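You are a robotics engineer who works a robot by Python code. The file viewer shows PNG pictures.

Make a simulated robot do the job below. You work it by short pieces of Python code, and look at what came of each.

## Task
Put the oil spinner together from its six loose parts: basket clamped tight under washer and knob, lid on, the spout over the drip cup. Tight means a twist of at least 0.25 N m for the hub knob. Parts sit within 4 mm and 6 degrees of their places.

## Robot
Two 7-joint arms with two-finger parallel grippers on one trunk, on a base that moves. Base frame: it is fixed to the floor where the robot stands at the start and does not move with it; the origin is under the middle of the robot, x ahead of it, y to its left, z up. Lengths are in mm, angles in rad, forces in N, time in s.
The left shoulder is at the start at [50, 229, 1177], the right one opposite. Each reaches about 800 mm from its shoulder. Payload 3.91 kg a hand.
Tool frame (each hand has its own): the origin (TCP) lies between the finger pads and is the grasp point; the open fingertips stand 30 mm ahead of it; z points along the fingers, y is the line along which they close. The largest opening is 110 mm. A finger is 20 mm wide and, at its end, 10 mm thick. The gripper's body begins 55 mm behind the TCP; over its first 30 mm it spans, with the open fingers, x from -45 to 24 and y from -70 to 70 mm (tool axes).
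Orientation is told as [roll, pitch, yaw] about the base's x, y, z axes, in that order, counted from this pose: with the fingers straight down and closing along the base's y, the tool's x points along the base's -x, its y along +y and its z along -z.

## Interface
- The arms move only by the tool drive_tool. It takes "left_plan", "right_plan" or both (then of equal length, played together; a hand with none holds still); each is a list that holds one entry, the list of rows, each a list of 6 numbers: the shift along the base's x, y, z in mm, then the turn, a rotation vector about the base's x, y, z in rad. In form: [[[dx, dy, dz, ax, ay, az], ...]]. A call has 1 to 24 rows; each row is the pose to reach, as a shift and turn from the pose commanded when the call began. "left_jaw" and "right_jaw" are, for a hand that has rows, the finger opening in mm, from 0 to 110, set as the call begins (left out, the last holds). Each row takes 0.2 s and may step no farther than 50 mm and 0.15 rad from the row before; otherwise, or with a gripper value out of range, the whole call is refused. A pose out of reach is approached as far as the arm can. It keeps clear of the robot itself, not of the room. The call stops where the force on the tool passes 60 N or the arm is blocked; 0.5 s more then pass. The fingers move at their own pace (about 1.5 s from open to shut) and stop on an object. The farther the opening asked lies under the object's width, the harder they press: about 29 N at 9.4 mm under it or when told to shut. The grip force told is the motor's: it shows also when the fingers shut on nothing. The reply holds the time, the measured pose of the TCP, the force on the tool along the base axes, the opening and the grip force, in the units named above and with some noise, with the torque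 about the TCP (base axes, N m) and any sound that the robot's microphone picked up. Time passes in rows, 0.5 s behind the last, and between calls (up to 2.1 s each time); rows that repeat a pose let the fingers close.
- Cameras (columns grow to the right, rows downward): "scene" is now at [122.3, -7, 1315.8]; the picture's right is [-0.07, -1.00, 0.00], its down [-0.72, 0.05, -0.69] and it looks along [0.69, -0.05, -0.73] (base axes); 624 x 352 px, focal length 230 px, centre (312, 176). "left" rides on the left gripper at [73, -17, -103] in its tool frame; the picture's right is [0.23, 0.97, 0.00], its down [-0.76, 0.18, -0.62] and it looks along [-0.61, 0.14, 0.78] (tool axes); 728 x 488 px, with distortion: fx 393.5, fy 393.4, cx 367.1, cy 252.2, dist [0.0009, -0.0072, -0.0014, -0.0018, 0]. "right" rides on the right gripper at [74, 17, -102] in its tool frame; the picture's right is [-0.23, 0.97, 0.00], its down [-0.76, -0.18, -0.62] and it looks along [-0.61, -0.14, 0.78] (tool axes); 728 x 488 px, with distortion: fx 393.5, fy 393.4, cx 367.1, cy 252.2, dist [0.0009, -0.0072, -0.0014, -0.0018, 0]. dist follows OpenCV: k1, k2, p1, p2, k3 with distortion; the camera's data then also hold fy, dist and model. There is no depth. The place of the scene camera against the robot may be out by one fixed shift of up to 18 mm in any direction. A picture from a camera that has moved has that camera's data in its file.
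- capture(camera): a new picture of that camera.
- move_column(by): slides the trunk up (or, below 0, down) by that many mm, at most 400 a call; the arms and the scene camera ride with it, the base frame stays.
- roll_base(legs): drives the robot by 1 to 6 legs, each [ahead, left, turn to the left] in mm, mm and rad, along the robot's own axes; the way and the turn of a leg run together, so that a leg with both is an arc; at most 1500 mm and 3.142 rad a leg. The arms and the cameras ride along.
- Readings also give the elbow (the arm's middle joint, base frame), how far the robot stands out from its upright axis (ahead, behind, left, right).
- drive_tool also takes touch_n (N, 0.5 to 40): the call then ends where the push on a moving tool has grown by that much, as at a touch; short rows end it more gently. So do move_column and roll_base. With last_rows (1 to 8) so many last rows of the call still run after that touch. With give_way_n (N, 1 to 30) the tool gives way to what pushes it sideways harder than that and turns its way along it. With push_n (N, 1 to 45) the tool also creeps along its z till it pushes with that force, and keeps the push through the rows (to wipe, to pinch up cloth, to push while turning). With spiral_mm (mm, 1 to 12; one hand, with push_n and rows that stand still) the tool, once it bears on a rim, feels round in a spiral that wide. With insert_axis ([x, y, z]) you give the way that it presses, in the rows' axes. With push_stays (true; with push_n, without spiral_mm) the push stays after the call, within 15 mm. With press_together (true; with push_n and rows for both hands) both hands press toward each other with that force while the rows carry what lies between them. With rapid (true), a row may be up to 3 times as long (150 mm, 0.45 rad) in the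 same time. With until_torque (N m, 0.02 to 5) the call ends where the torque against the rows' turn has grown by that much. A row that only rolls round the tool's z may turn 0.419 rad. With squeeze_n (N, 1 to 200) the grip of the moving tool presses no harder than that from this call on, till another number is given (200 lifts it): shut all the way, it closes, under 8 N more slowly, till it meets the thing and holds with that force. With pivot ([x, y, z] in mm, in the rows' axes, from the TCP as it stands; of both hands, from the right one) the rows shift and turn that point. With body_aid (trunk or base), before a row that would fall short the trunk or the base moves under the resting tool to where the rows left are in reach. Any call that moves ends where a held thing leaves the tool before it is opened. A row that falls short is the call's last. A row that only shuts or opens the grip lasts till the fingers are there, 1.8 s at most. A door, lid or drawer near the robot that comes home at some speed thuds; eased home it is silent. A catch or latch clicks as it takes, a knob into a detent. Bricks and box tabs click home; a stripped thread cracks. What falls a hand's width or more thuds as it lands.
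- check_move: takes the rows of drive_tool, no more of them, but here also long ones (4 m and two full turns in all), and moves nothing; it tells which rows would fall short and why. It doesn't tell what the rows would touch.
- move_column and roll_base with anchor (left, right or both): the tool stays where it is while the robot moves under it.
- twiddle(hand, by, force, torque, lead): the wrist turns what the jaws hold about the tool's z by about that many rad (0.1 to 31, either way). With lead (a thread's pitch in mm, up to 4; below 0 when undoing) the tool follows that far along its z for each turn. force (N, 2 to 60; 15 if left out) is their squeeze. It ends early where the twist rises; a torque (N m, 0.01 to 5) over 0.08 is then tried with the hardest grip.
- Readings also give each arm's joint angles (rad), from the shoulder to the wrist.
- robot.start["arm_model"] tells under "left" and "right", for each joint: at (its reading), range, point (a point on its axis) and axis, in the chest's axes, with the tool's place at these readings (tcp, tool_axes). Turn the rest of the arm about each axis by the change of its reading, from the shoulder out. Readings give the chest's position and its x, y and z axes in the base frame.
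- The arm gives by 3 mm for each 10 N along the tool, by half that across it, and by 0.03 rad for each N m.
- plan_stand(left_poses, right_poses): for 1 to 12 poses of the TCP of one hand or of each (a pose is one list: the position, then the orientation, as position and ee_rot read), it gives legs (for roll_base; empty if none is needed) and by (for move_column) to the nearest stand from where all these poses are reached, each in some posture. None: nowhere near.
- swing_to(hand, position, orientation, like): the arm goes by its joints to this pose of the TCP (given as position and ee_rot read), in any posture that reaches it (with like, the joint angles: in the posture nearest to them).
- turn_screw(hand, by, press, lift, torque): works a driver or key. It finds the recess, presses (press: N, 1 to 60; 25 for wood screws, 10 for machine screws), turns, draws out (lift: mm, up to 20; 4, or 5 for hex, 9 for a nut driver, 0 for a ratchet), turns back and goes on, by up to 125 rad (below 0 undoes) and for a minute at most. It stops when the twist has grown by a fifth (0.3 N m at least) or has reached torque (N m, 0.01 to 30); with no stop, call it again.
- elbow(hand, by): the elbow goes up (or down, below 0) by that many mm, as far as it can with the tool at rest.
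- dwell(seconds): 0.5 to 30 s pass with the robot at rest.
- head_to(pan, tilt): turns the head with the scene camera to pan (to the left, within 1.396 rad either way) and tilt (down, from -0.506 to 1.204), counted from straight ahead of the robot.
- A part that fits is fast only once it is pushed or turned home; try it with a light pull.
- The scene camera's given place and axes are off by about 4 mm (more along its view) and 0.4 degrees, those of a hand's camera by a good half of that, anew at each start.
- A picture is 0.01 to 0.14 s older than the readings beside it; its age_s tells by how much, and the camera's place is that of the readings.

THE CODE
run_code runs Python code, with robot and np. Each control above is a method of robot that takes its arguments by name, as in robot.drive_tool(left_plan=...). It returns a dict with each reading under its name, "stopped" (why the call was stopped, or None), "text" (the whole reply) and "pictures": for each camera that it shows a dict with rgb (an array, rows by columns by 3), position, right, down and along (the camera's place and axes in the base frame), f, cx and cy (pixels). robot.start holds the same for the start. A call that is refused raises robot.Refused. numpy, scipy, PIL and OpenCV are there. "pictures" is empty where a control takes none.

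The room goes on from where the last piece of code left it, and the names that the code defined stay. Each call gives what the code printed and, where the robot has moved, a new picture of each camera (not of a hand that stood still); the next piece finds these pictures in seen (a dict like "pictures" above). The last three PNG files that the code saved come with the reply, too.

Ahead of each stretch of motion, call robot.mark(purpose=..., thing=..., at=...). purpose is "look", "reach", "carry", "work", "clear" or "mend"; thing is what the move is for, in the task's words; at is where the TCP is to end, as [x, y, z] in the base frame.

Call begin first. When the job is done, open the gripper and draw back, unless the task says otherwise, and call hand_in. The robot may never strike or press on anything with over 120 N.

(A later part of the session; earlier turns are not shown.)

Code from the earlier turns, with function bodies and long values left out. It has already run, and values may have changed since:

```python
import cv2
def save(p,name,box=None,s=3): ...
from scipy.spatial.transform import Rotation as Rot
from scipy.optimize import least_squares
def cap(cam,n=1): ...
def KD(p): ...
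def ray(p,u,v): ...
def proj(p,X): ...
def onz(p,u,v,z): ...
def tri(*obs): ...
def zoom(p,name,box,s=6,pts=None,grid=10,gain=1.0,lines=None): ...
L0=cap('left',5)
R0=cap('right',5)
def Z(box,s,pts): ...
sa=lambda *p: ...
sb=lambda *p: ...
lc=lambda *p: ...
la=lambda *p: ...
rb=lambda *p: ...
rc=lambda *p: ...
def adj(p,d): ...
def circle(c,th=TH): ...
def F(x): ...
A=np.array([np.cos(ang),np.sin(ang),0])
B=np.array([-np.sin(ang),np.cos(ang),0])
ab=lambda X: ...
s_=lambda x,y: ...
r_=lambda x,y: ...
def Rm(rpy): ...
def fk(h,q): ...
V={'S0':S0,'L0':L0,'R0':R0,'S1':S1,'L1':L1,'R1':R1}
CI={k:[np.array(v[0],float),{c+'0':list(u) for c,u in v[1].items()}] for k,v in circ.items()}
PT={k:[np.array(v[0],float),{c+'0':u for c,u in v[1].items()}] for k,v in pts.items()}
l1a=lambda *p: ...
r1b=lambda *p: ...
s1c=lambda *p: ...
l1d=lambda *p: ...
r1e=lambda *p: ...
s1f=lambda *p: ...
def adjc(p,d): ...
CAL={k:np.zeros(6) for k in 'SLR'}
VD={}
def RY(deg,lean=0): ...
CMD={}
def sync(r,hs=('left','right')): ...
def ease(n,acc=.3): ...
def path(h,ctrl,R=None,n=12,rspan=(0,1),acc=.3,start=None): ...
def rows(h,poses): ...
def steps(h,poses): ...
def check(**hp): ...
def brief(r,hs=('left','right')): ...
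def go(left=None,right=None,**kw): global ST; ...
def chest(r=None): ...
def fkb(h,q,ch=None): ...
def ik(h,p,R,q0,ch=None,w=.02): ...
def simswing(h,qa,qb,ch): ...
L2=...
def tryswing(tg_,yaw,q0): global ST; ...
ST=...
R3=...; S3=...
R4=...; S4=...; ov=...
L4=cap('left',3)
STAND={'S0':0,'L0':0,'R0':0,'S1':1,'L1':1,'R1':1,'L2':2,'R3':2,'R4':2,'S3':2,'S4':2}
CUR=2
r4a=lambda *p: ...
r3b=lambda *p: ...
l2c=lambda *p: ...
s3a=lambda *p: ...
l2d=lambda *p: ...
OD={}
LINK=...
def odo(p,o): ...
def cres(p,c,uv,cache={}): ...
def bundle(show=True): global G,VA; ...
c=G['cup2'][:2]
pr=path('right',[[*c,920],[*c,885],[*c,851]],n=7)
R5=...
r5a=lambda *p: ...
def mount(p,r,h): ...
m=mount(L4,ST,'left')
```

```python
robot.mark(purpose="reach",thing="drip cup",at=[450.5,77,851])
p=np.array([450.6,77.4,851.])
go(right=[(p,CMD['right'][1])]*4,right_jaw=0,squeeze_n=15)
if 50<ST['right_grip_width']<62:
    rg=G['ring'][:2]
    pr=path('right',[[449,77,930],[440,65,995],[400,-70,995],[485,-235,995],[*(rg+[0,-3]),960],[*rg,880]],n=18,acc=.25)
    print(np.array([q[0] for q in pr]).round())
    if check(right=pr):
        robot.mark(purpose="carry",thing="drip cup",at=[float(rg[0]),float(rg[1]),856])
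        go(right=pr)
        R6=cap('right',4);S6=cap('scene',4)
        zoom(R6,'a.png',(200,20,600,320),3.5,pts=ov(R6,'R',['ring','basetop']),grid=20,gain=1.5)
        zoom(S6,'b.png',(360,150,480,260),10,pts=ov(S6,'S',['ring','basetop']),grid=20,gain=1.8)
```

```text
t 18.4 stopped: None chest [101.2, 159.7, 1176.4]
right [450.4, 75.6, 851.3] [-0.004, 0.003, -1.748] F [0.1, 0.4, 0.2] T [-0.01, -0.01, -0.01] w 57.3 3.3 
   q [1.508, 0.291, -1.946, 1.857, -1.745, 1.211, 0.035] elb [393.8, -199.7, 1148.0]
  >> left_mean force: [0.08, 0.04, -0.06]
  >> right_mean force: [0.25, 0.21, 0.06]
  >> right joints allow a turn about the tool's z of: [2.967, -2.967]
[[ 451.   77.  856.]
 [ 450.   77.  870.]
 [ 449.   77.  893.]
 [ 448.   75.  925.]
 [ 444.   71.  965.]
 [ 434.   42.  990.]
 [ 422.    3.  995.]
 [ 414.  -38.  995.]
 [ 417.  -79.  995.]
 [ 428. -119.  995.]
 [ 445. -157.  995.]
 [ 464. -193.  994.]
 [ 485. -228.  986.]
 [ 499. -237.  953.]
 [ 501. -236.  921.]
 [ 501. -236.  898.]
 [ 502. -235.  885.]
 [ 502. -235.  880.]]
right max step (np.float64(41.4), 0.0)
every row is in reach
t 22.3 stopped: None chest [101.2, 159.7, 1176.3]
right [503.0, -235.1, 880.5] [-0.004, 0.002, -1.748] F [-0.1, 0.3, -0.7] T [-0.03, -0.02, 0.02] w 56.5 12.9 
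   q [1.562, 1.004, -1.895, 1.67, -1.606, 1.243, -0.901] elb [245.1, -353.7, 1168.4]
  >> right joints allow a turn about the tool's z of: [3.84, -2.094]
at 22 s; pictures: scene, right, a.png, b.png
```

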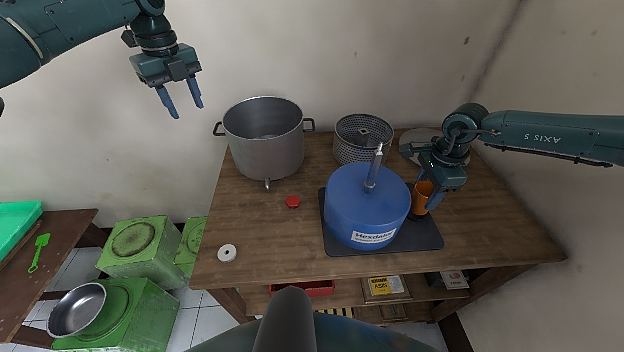

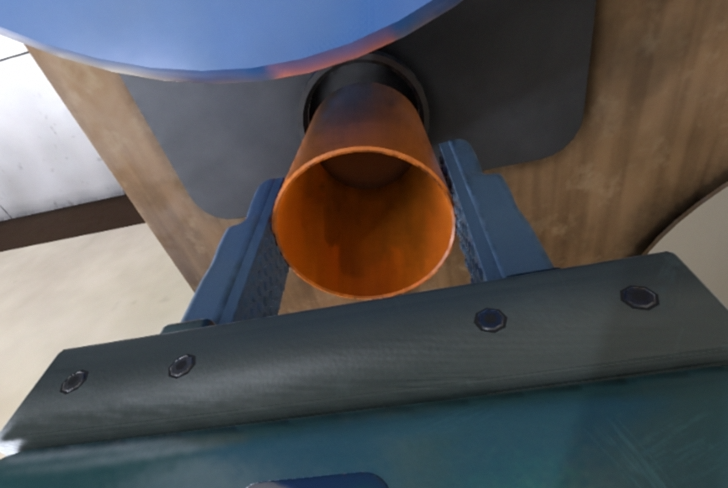

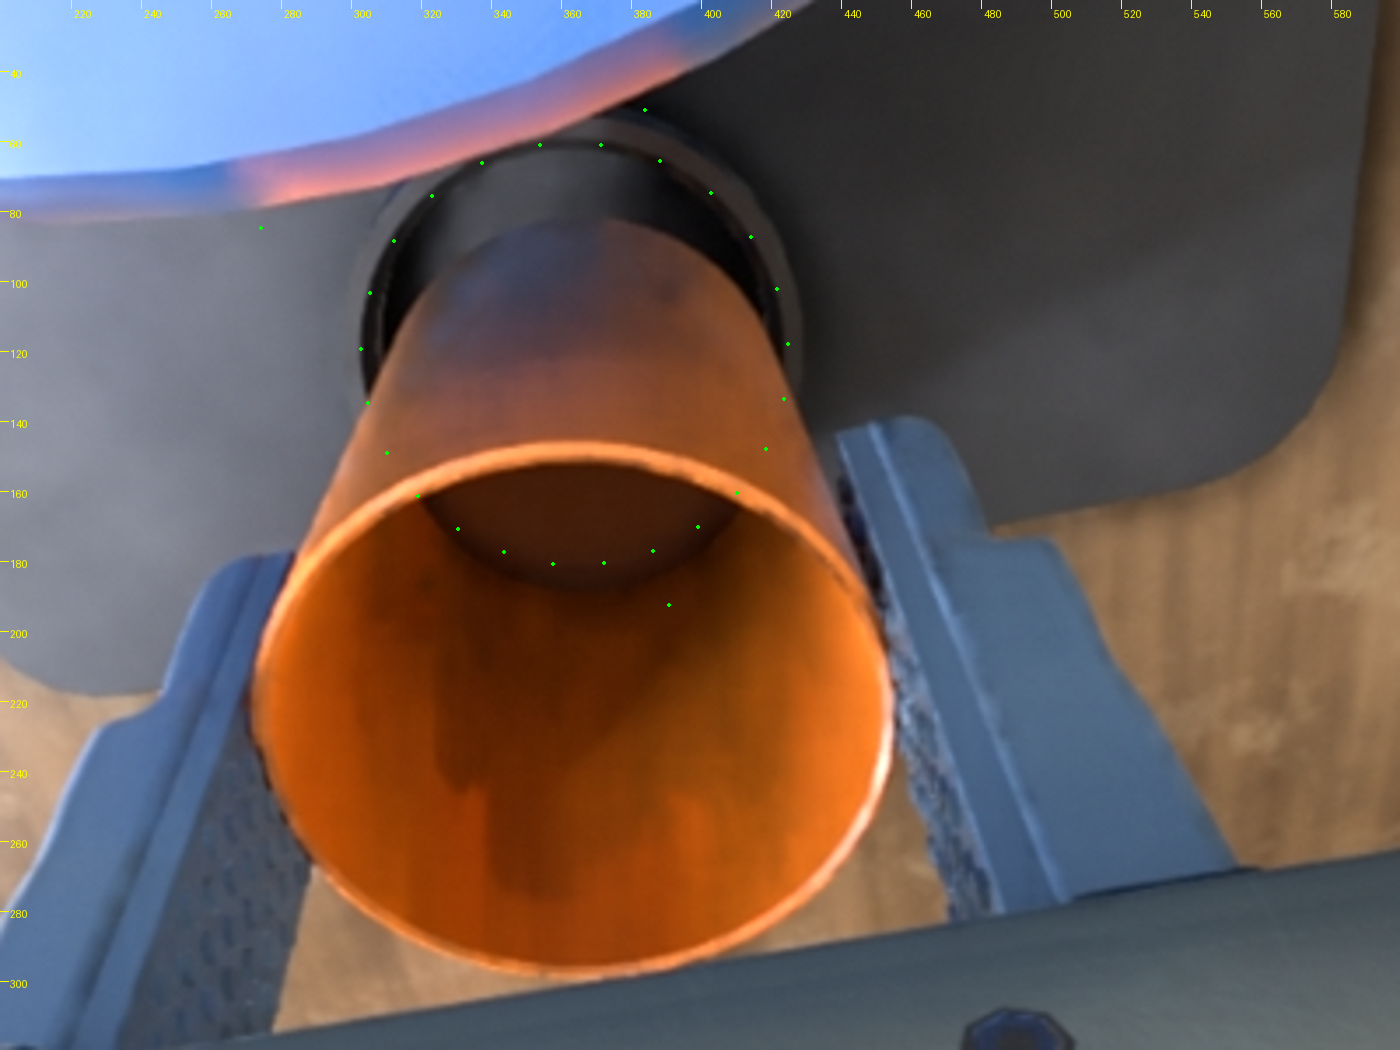

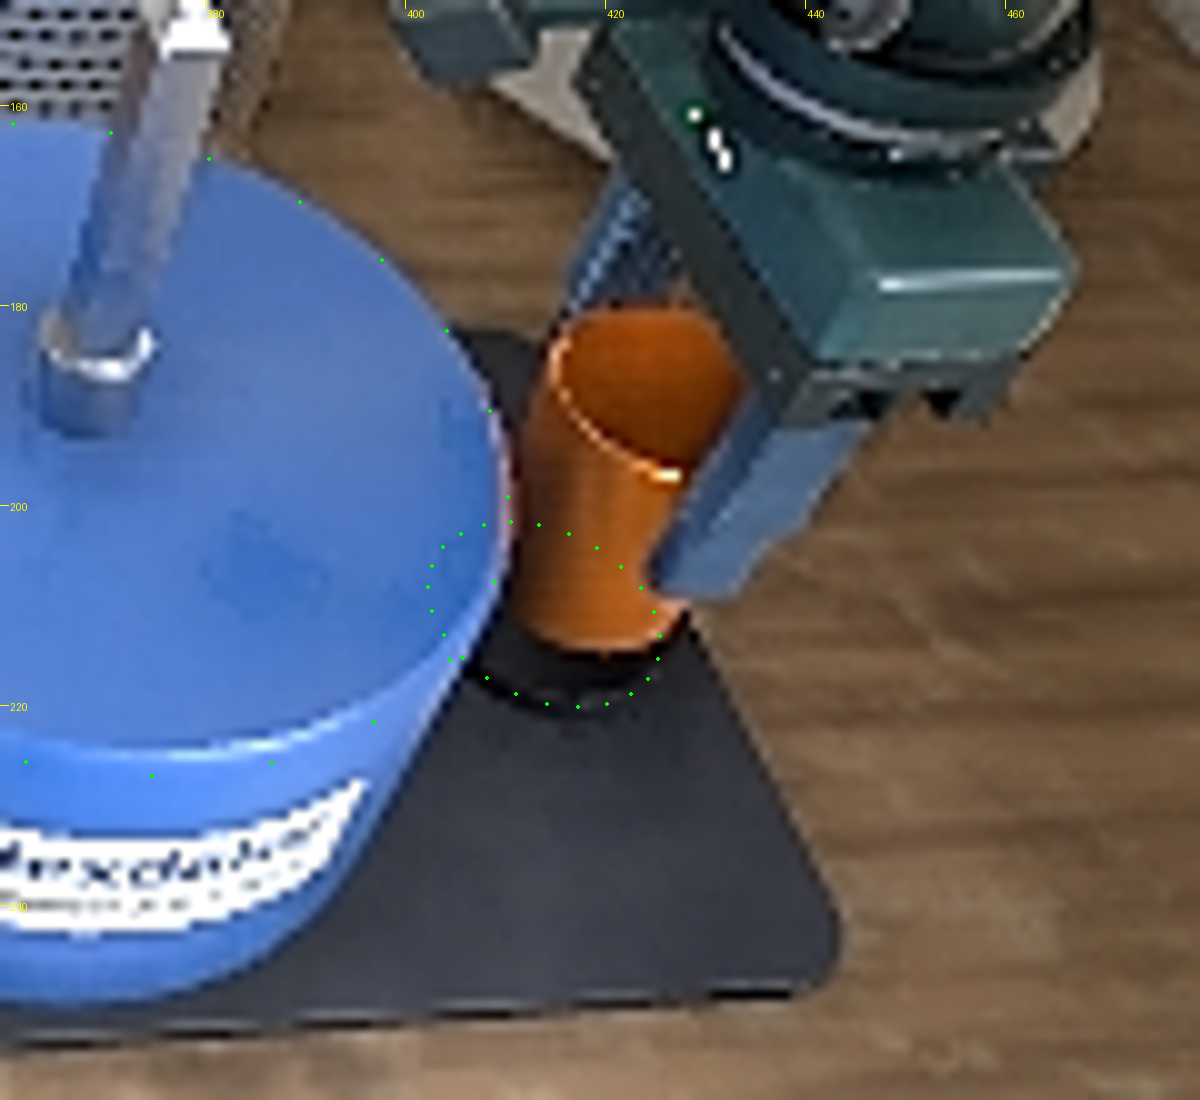

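```python
r6a=lambda *p:Z((200,20),3.5,p)
V['R6']=R6;STAND['R6']=2
CI['ring'][1]['R6']=r6a((354,380),(354,320),(372,255),(410,200),(600,130),(670,153),(730,195),(775,260),(793,335))
bundle(False);print(G['ring'],G['shafttop'],G['cup2'])
def fitc(p,uv,z,r=None):
    X=np.array([onz(p,u,v,z) for u,v in uv])[:,:2]
    f=lambda c:np.linalg.norm(X-c[:2],axis=1)-(r or c[2])
    Aq=np.c_[2*X,np.ones(len(X))];s=np.linalg.lstsq(Aq,(X**2).sum(1),rcond=None)[0]
    s=least_squares(f,[s[0],s[1],np.sqrt(s[2]+s[0]**2+s[1]**2)]);return s.x,np.abs(s.fun).max().round(2)
print('foot on table',fitc(VA['R5'],r5a((385,178),(420,135),(480,97),(555,83),(630,98),(695,140),(735,195)),779))
print('foot',fitc(VA['R6'],r6a((410,315),(450,268),(510,230),(585,217),(660,235),(720,275),(760,330)),808))
print('rim',fitc(VA['R6'],r6a((258,710),(285,600),(380,505),(480,463),(580,451),(700,477),(800,540),(865,625),(887,720),(850,845),(760,925),(650,966),(540,970),(420,940),(320,872)),880))
print(R6['position']-Rm(ST['right_ee_rot'])@[74,17,-102],CMD['right'][0])
```

```text
121.98225196558735 642 {'S': array([-2.32,  1.69,  6.37, -1.01,  9.47, -0.98]), 'L': array([ 0.3 ,  1.23, -0.22, -0.46,  0.41, -0.03]), 'R': array([ 1.61,  1.48,  2.16,  3.91, -1.84, -3.32])} {0: array([-0.21,  1.17, -2.29]), 1: array([-0.08,  2.28, -2.58]), 2: array([0., 0., 0.])}
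[ 502.29 -233.74  790.67   30.8 ] [ 528.77  -87.44 1032.82] [451.17  76.68 851.49  28.6 ]
foot on table (array([452.4 ,  77.72,  25.9 ]), np.float64(0.03))
foot (array([ 503.17, -235.23,   25.6 ]), np.float64(0.13))
rim (array([ 502.34, -236.44,   28.6 ]), np.float64(0.35))
[ 502.66 -236.37  881.42] [ 501.53 -234.86  880.  ]
at 22 s; pictures: none, as the robot has not moved
```

```python
p,R=CMD['right'];c=p[:2]+[-.7,1.8]
robot.mark(purpose="carry",thing="drip cup",at=[float(c[0]),float(c[1]),855])
go(right=[(np.r_[c,z],R) for z in (875,870,865,861,858,856,854.5,853,852)],touch_n=3)
```

```text
t 24.1 stopped: stopped in row 6 (right hand): the force on the tool changed by as much as was asked; the commanded pose now lies on the row's line, as far along as the tool got chest [100.9, 159.2, 1178.7]
right [501.1, -233.4, 860.5] [-0.002, 0.002, -1.748] F [0.1, 0.2, 0.5] T [-0.01, -0.02, 0.01] w 56.5 13.6 
   q [1.525, 0.981, -1.922, 1.651, -1.627, 1.185, -0.89] elb [247.8, -352.0, 1162.5]
  >> right joints allow a turn about the tool's z of: [3.84, -2.094]
  >> stopped in row 6 (right hand): the force on the tool changed by as much as was asked; the commanded pose now lies on the row's line, as far along as the tool got
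at 24 s; pictures: scene, right
```

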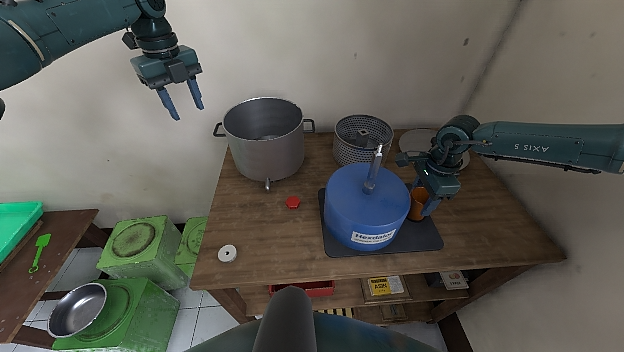

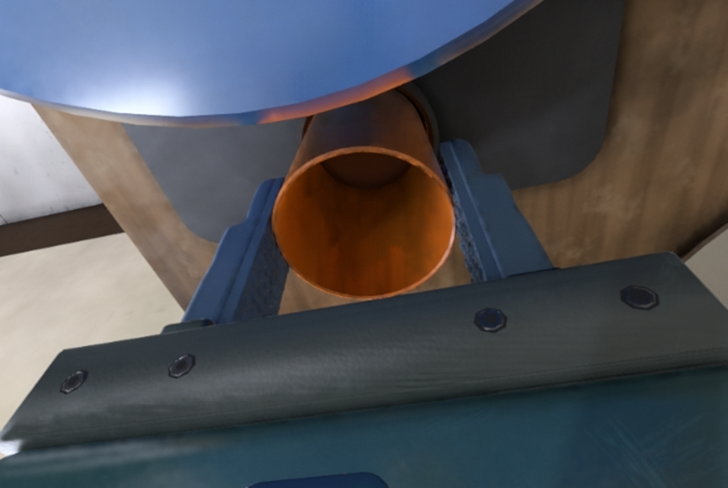

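```python
R7=cap('right',4);S7=cap('scene',4)
zoom(R7,'a.png',(270,50,480,200),6,pts=ov(R7,'R',['ring']),grid=20,gain=2.2)
zoom(S7,'b.png',(390,180,450,235),16,pts=ov(S7,'S',['ring']),grid=20,gain=2.5)
zoom(R4,'c.png',(320,180,440,240),10,grid=10,gain=2)
```

```text
at 24 s; pictures: a.png, b.png, c.png
```

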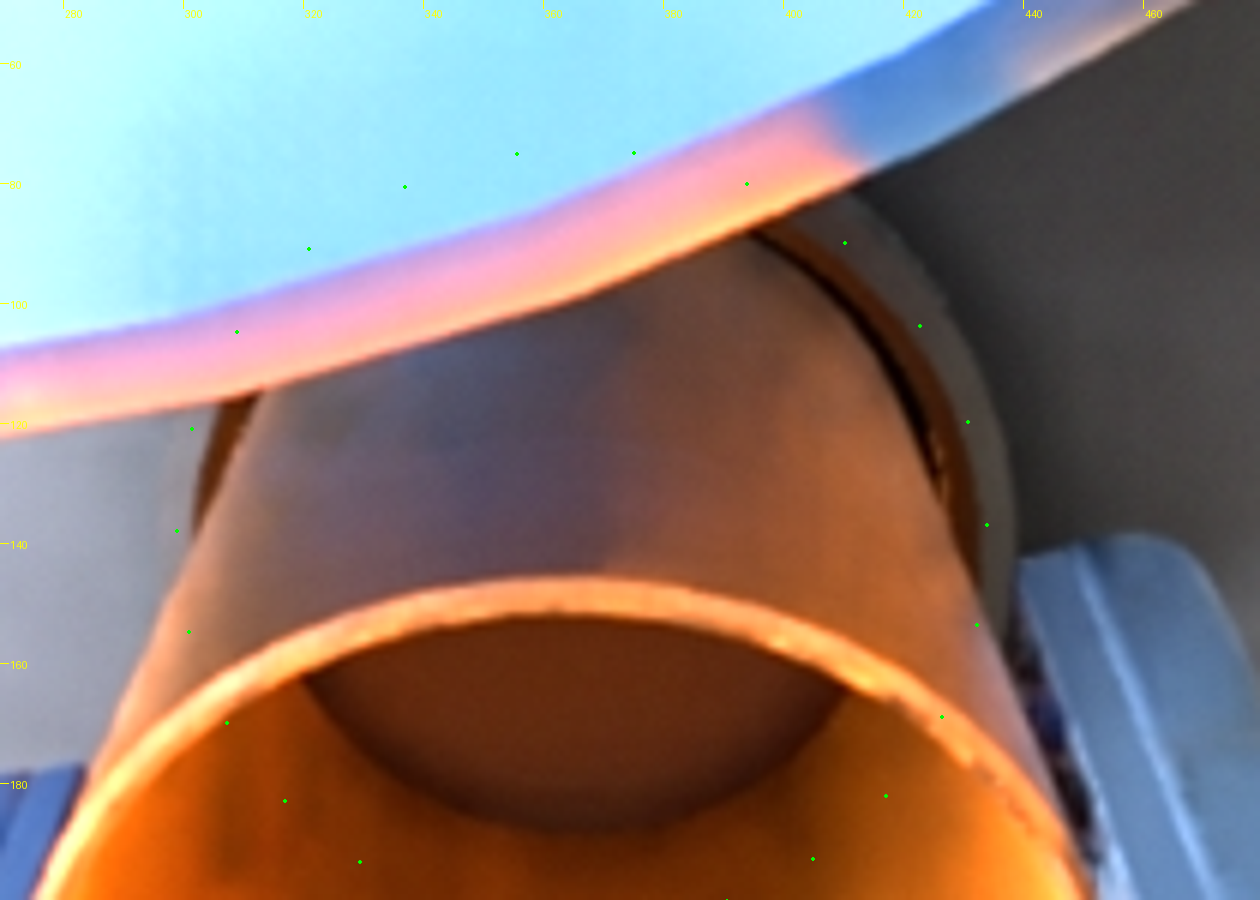

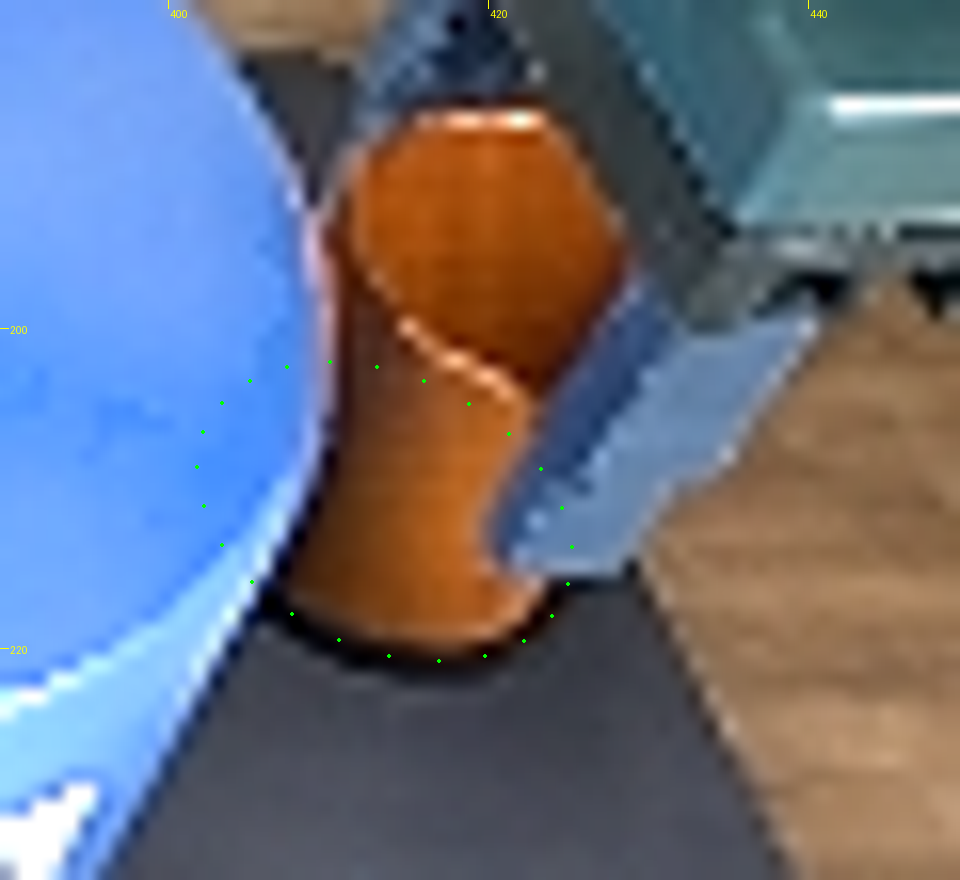

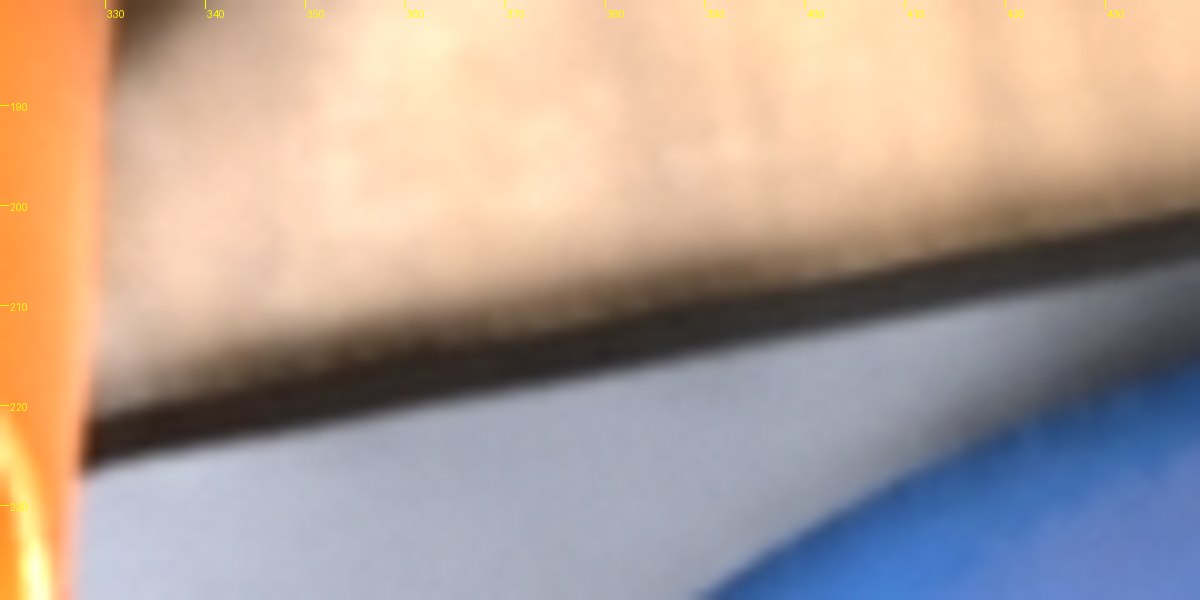

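```python
p,R=CMD['right'];w=640*A-205*B+[0,0,1060]
pr=[(p,R)]*2+path('right',[p+[0,0,90],p+[20,-20,170],w],RY(-169.5),n=15,rspan=(.2,1))
if check(right=pr):
    robot.mark(purpose="clear",thing="drip cup",at=[float(v) for v in w])
    go(right=pr,right_jaw=76)
    robot.mark(purpose="reach",thing="drum with the spout",at=[761,209,915])
    ST=robot.roll_base(legs=[[0,-55,0]]);brief(ST);sync(ST);print(ST['stands out'])
    S8=cap('scene',3);L8=cap('left',3);R8=cap('right',3)
    zoom(L8,'a.png',(250,0,728,360),3.2,pts=ov(L8,'L',G),grid=20,gain=1.4)
    zoom(R8,'b.png',(0,0,728,360),2.2,pts=ov(R8,'R',G),grid=20,gain=1.2)
```

```text
right max step (np.float64(25.3), 0.144)
every row is in reach
t 28.1 stopped: None chest [100.9, 159.1, 1178.9]
right [593.4, -317.6, 1059.8] [-0.002, 0.0, -2.954] F [0.4, -0.5, 0.3] T [-0.02, 0.01, -0.01] w 75.8 0.0 
   q [1.812, 0.798, -1.777, 1.059, -1.407, 1.625, -0.119] elb [293.7, -320.9, 1233.0]
  >> right joints allow a turn about the tool's z of: [3.142, -2.793]
t 29.6 stopped: None chest [91.2, 105.9, 1180.0]
left [756.0, 234.2, 1049.8] [0.0, 0.002, -2.537] F [-0.3, 0.0, -0.1] T [-0.01, -0.03, -0.01] w 50.6 0.1 
   q [1.726, 0.386, -1.719, 0.731, 1.733, -1.618, -2.019] elb [484.7, 366.9, 1223.3]
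right [583.3, -372.2, 1058.5] [0.0, -0.001, -2.957] F [0.6, -0.2, 0.0] T [0.0, 0.04, 0.02] w 75.8 0.1 
   q [1.812, 0.798, -1.778, 1.063, -1.408, 1.623, -0.113] elb [285.6, -372.1, 1231.6]
[692.0, 295.0, 388.0, 501.0]
at 30 s; pictures: scene, right, left, a.png, b.png
```

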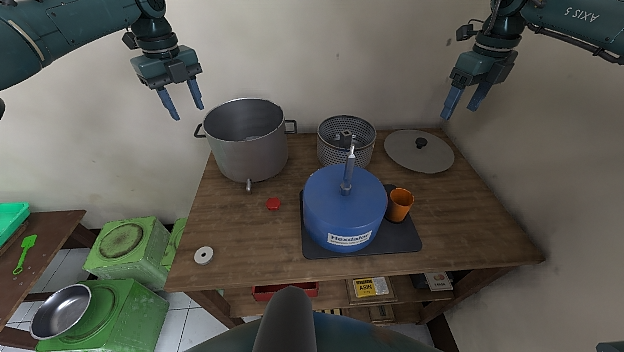

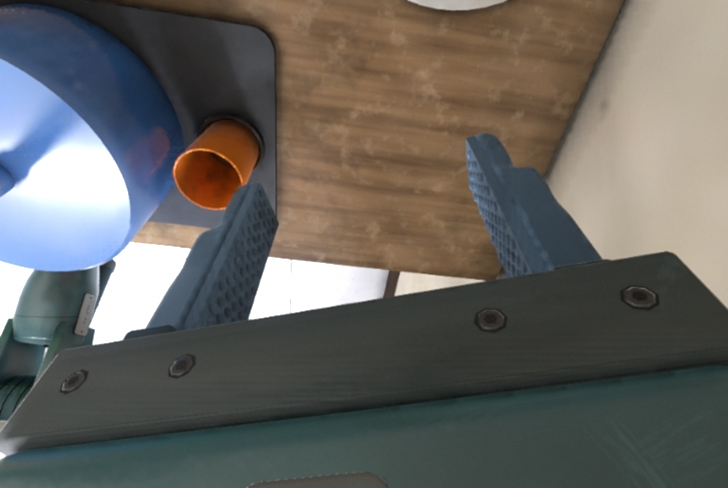

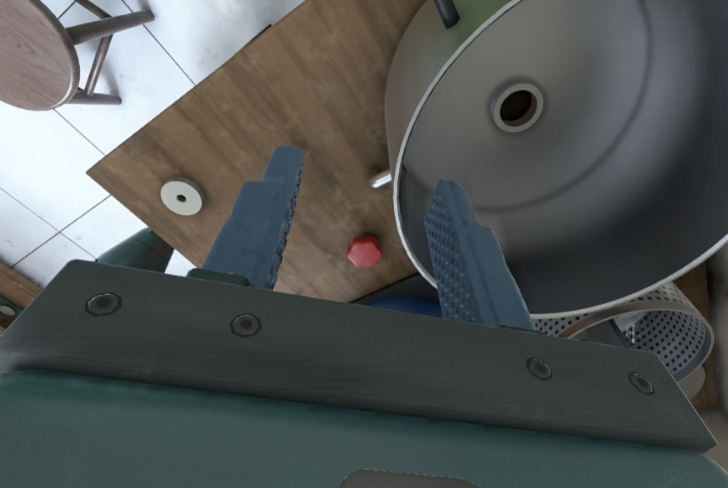

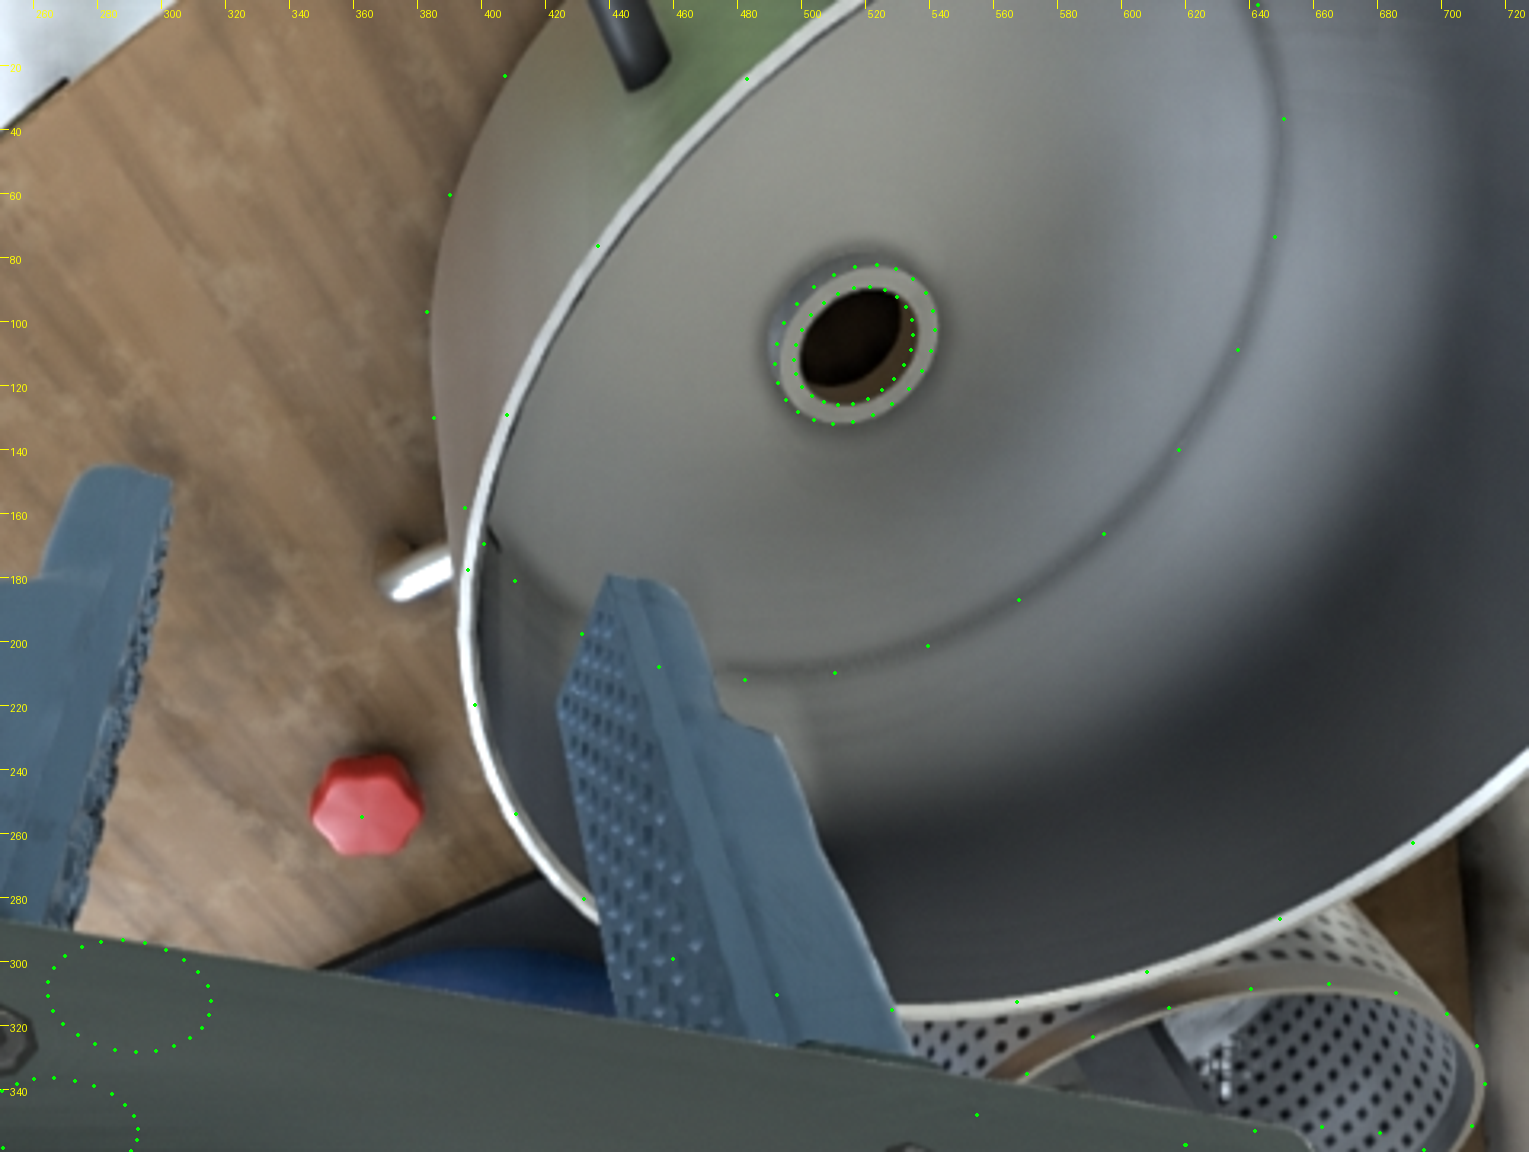

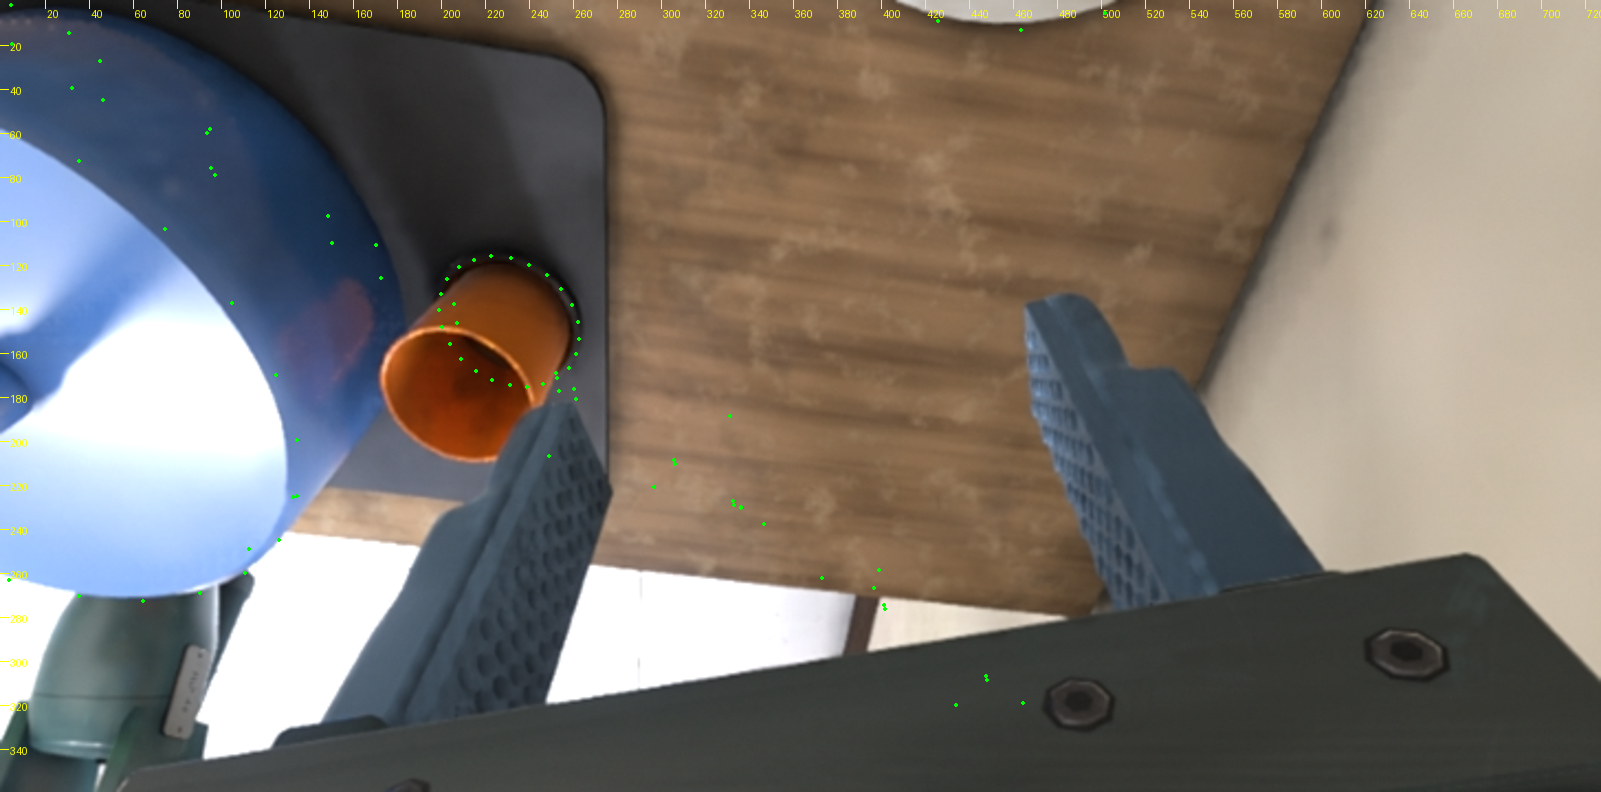

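```python
dc=G['drumrim'][:2]+[.3,-.3];phi=np.radians(123.8)
dg=dc+113.6*np.array([np.cos(phi),np.sin(phi)]);print(dc,dg)
pl=path('left',[[*dg,1020],[*dg,970],[*dg,907]],RY(-146.2),n=8)
if check(left=pl):
    robot.mark(purpose="reach",thing="drum with the spout",at=[float(dg[0]),float(dg[1]),907])
    go(left=pl,left_jaw=32)
    S9=cap('scene',3);L9=cap('left',3)
    zoom(L9,'a.png',(250,0,728,360),3.2,pts=ov(L9,'L',['drumrim','hole','holeO','drumbot','knob']),grid=20,gain=1.4)
```

```text
[825.62 115.16] [762.43 209.56]
left max step (np.float64(26.7), 0.003)
every row is in reach
t 31.5 stopped: None chest [91.2, 106.0, 1180.0]
left [761.2, 209.2, 907.1] [0.001, -0.003, -2.558] F [0.3, 0.0, -1.1] T [0.0, 0.0, 0.0] w 32.5 0.0 
   q [1.463, 0.265, -1.688, 0.562, 1.641, -1.407, -2.08] elb [491.6, 328.5, 1147.3]
  >> left joints allow a turn about the tool's z of: [0.873, -5.061]
at 32 s; pictures: scene, left, a.png
```

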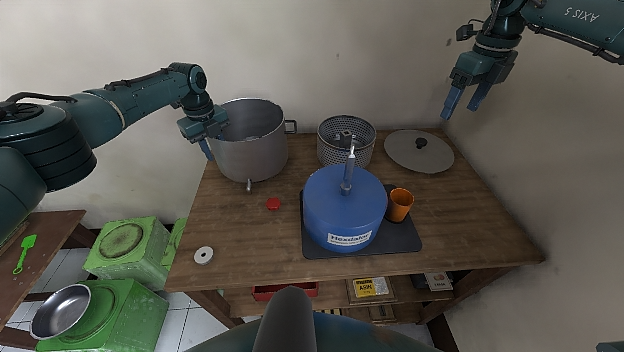

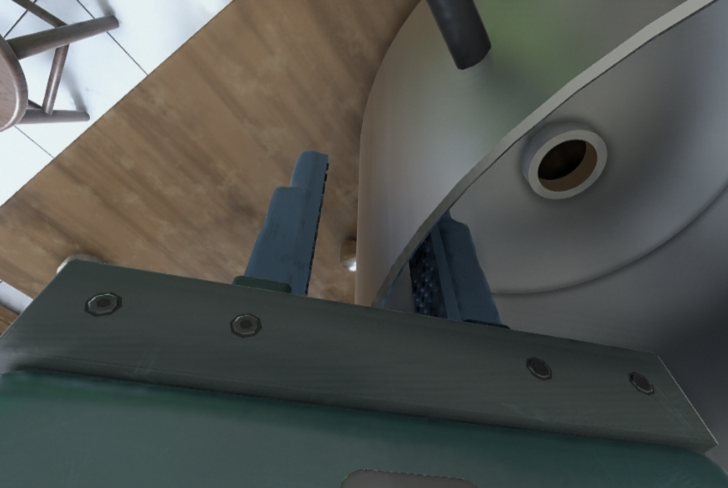

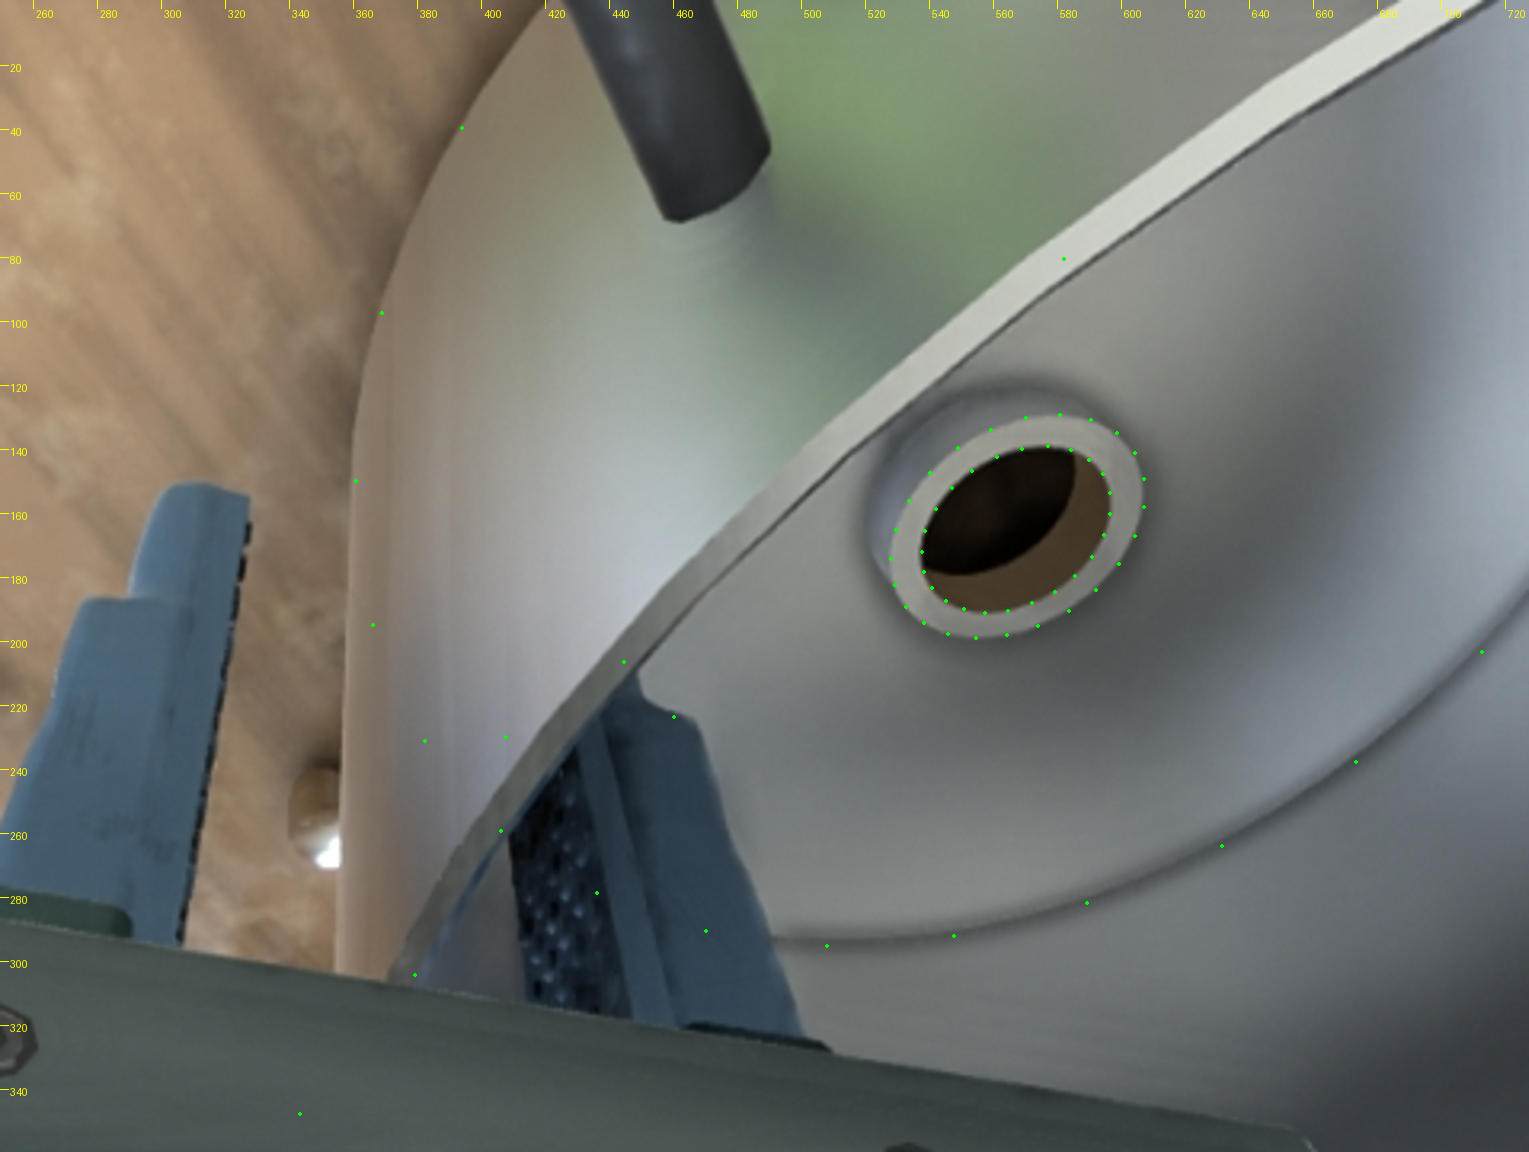

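```python
ST9=ST
p,R=CMD['left']
robot.mark(purpose="reach",thing="drum with the spout",at=[float(v) for v in p])
go(left=[(p,R)],left_jaw=0,squeeze_n=200)
L10=cap('left',2);ST10=ST
if ST['left_grip_width']<10 and ST['left_gripper_force']>15:
    robot.mark(purpose="carry",thing="drum with the spout",at=[435,-152,1017])
    go(left=path('left',[p+[-5,0,60]],n=5))
    L11=cap('left',3);S11=cap('scene',3);ST11=ST
    zoom(L11,'b.png',(250,0,728,360),3.2,pts=ov(L9,'L',['drumrim','hole','holeO','drumbot']),grid=20,gain=1.4)
    zoom(S11,'c.png',(165,55,325,215),8,grid=20,gain=1.4)
zoom(L10,'a.png',(250,0,728,360),2,pts=ov(L9,'L',['drumrim','hole','holeO','drumbot']),grid=20,gain=1.4)
```

```text
t 32.3 stopped: None chest [91.2, 105.9, 1180.0]
left [761.3, 209.3, 907.1] [-0.001, -0.003, -2.552] F [0.1, 0.4, -0.6] T [-0.19, 0.01, 0.27] w 3.8 28.7 
   q [1.463, 0.265, -1.688, 0.564, 1.641, -1.407, -2.073] elb [491.6, 328.5, 1147.3]
  >> left_mean force: [-0.25, 0.03, -0.18]
  >> right_mean force: [0.05, -0.25, 0.05]
  >> left joints allow a turn about the tool's z of: [0.873, -5.061]
t 34.8 stopped: None chest [91.7, 105.5, 1181.0]
left [756.8, 212.1, 967.2] [0.002, -0.006, -2.557] F [-0.4, -0.3, -8.0] T [0.77, 0.48, 0.01] w 3.7 29.0 
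   q [1.58, 0.333, -1.709, 0.709, 1.684, -1.491, -2.009] elb [492.2, 346.0, 1180.7]
  >> left joints allow a turn about the tool's z of: [0.873, -5.061]
at 35 s; pictures: scene, left, b.png, c.png, a.png
```

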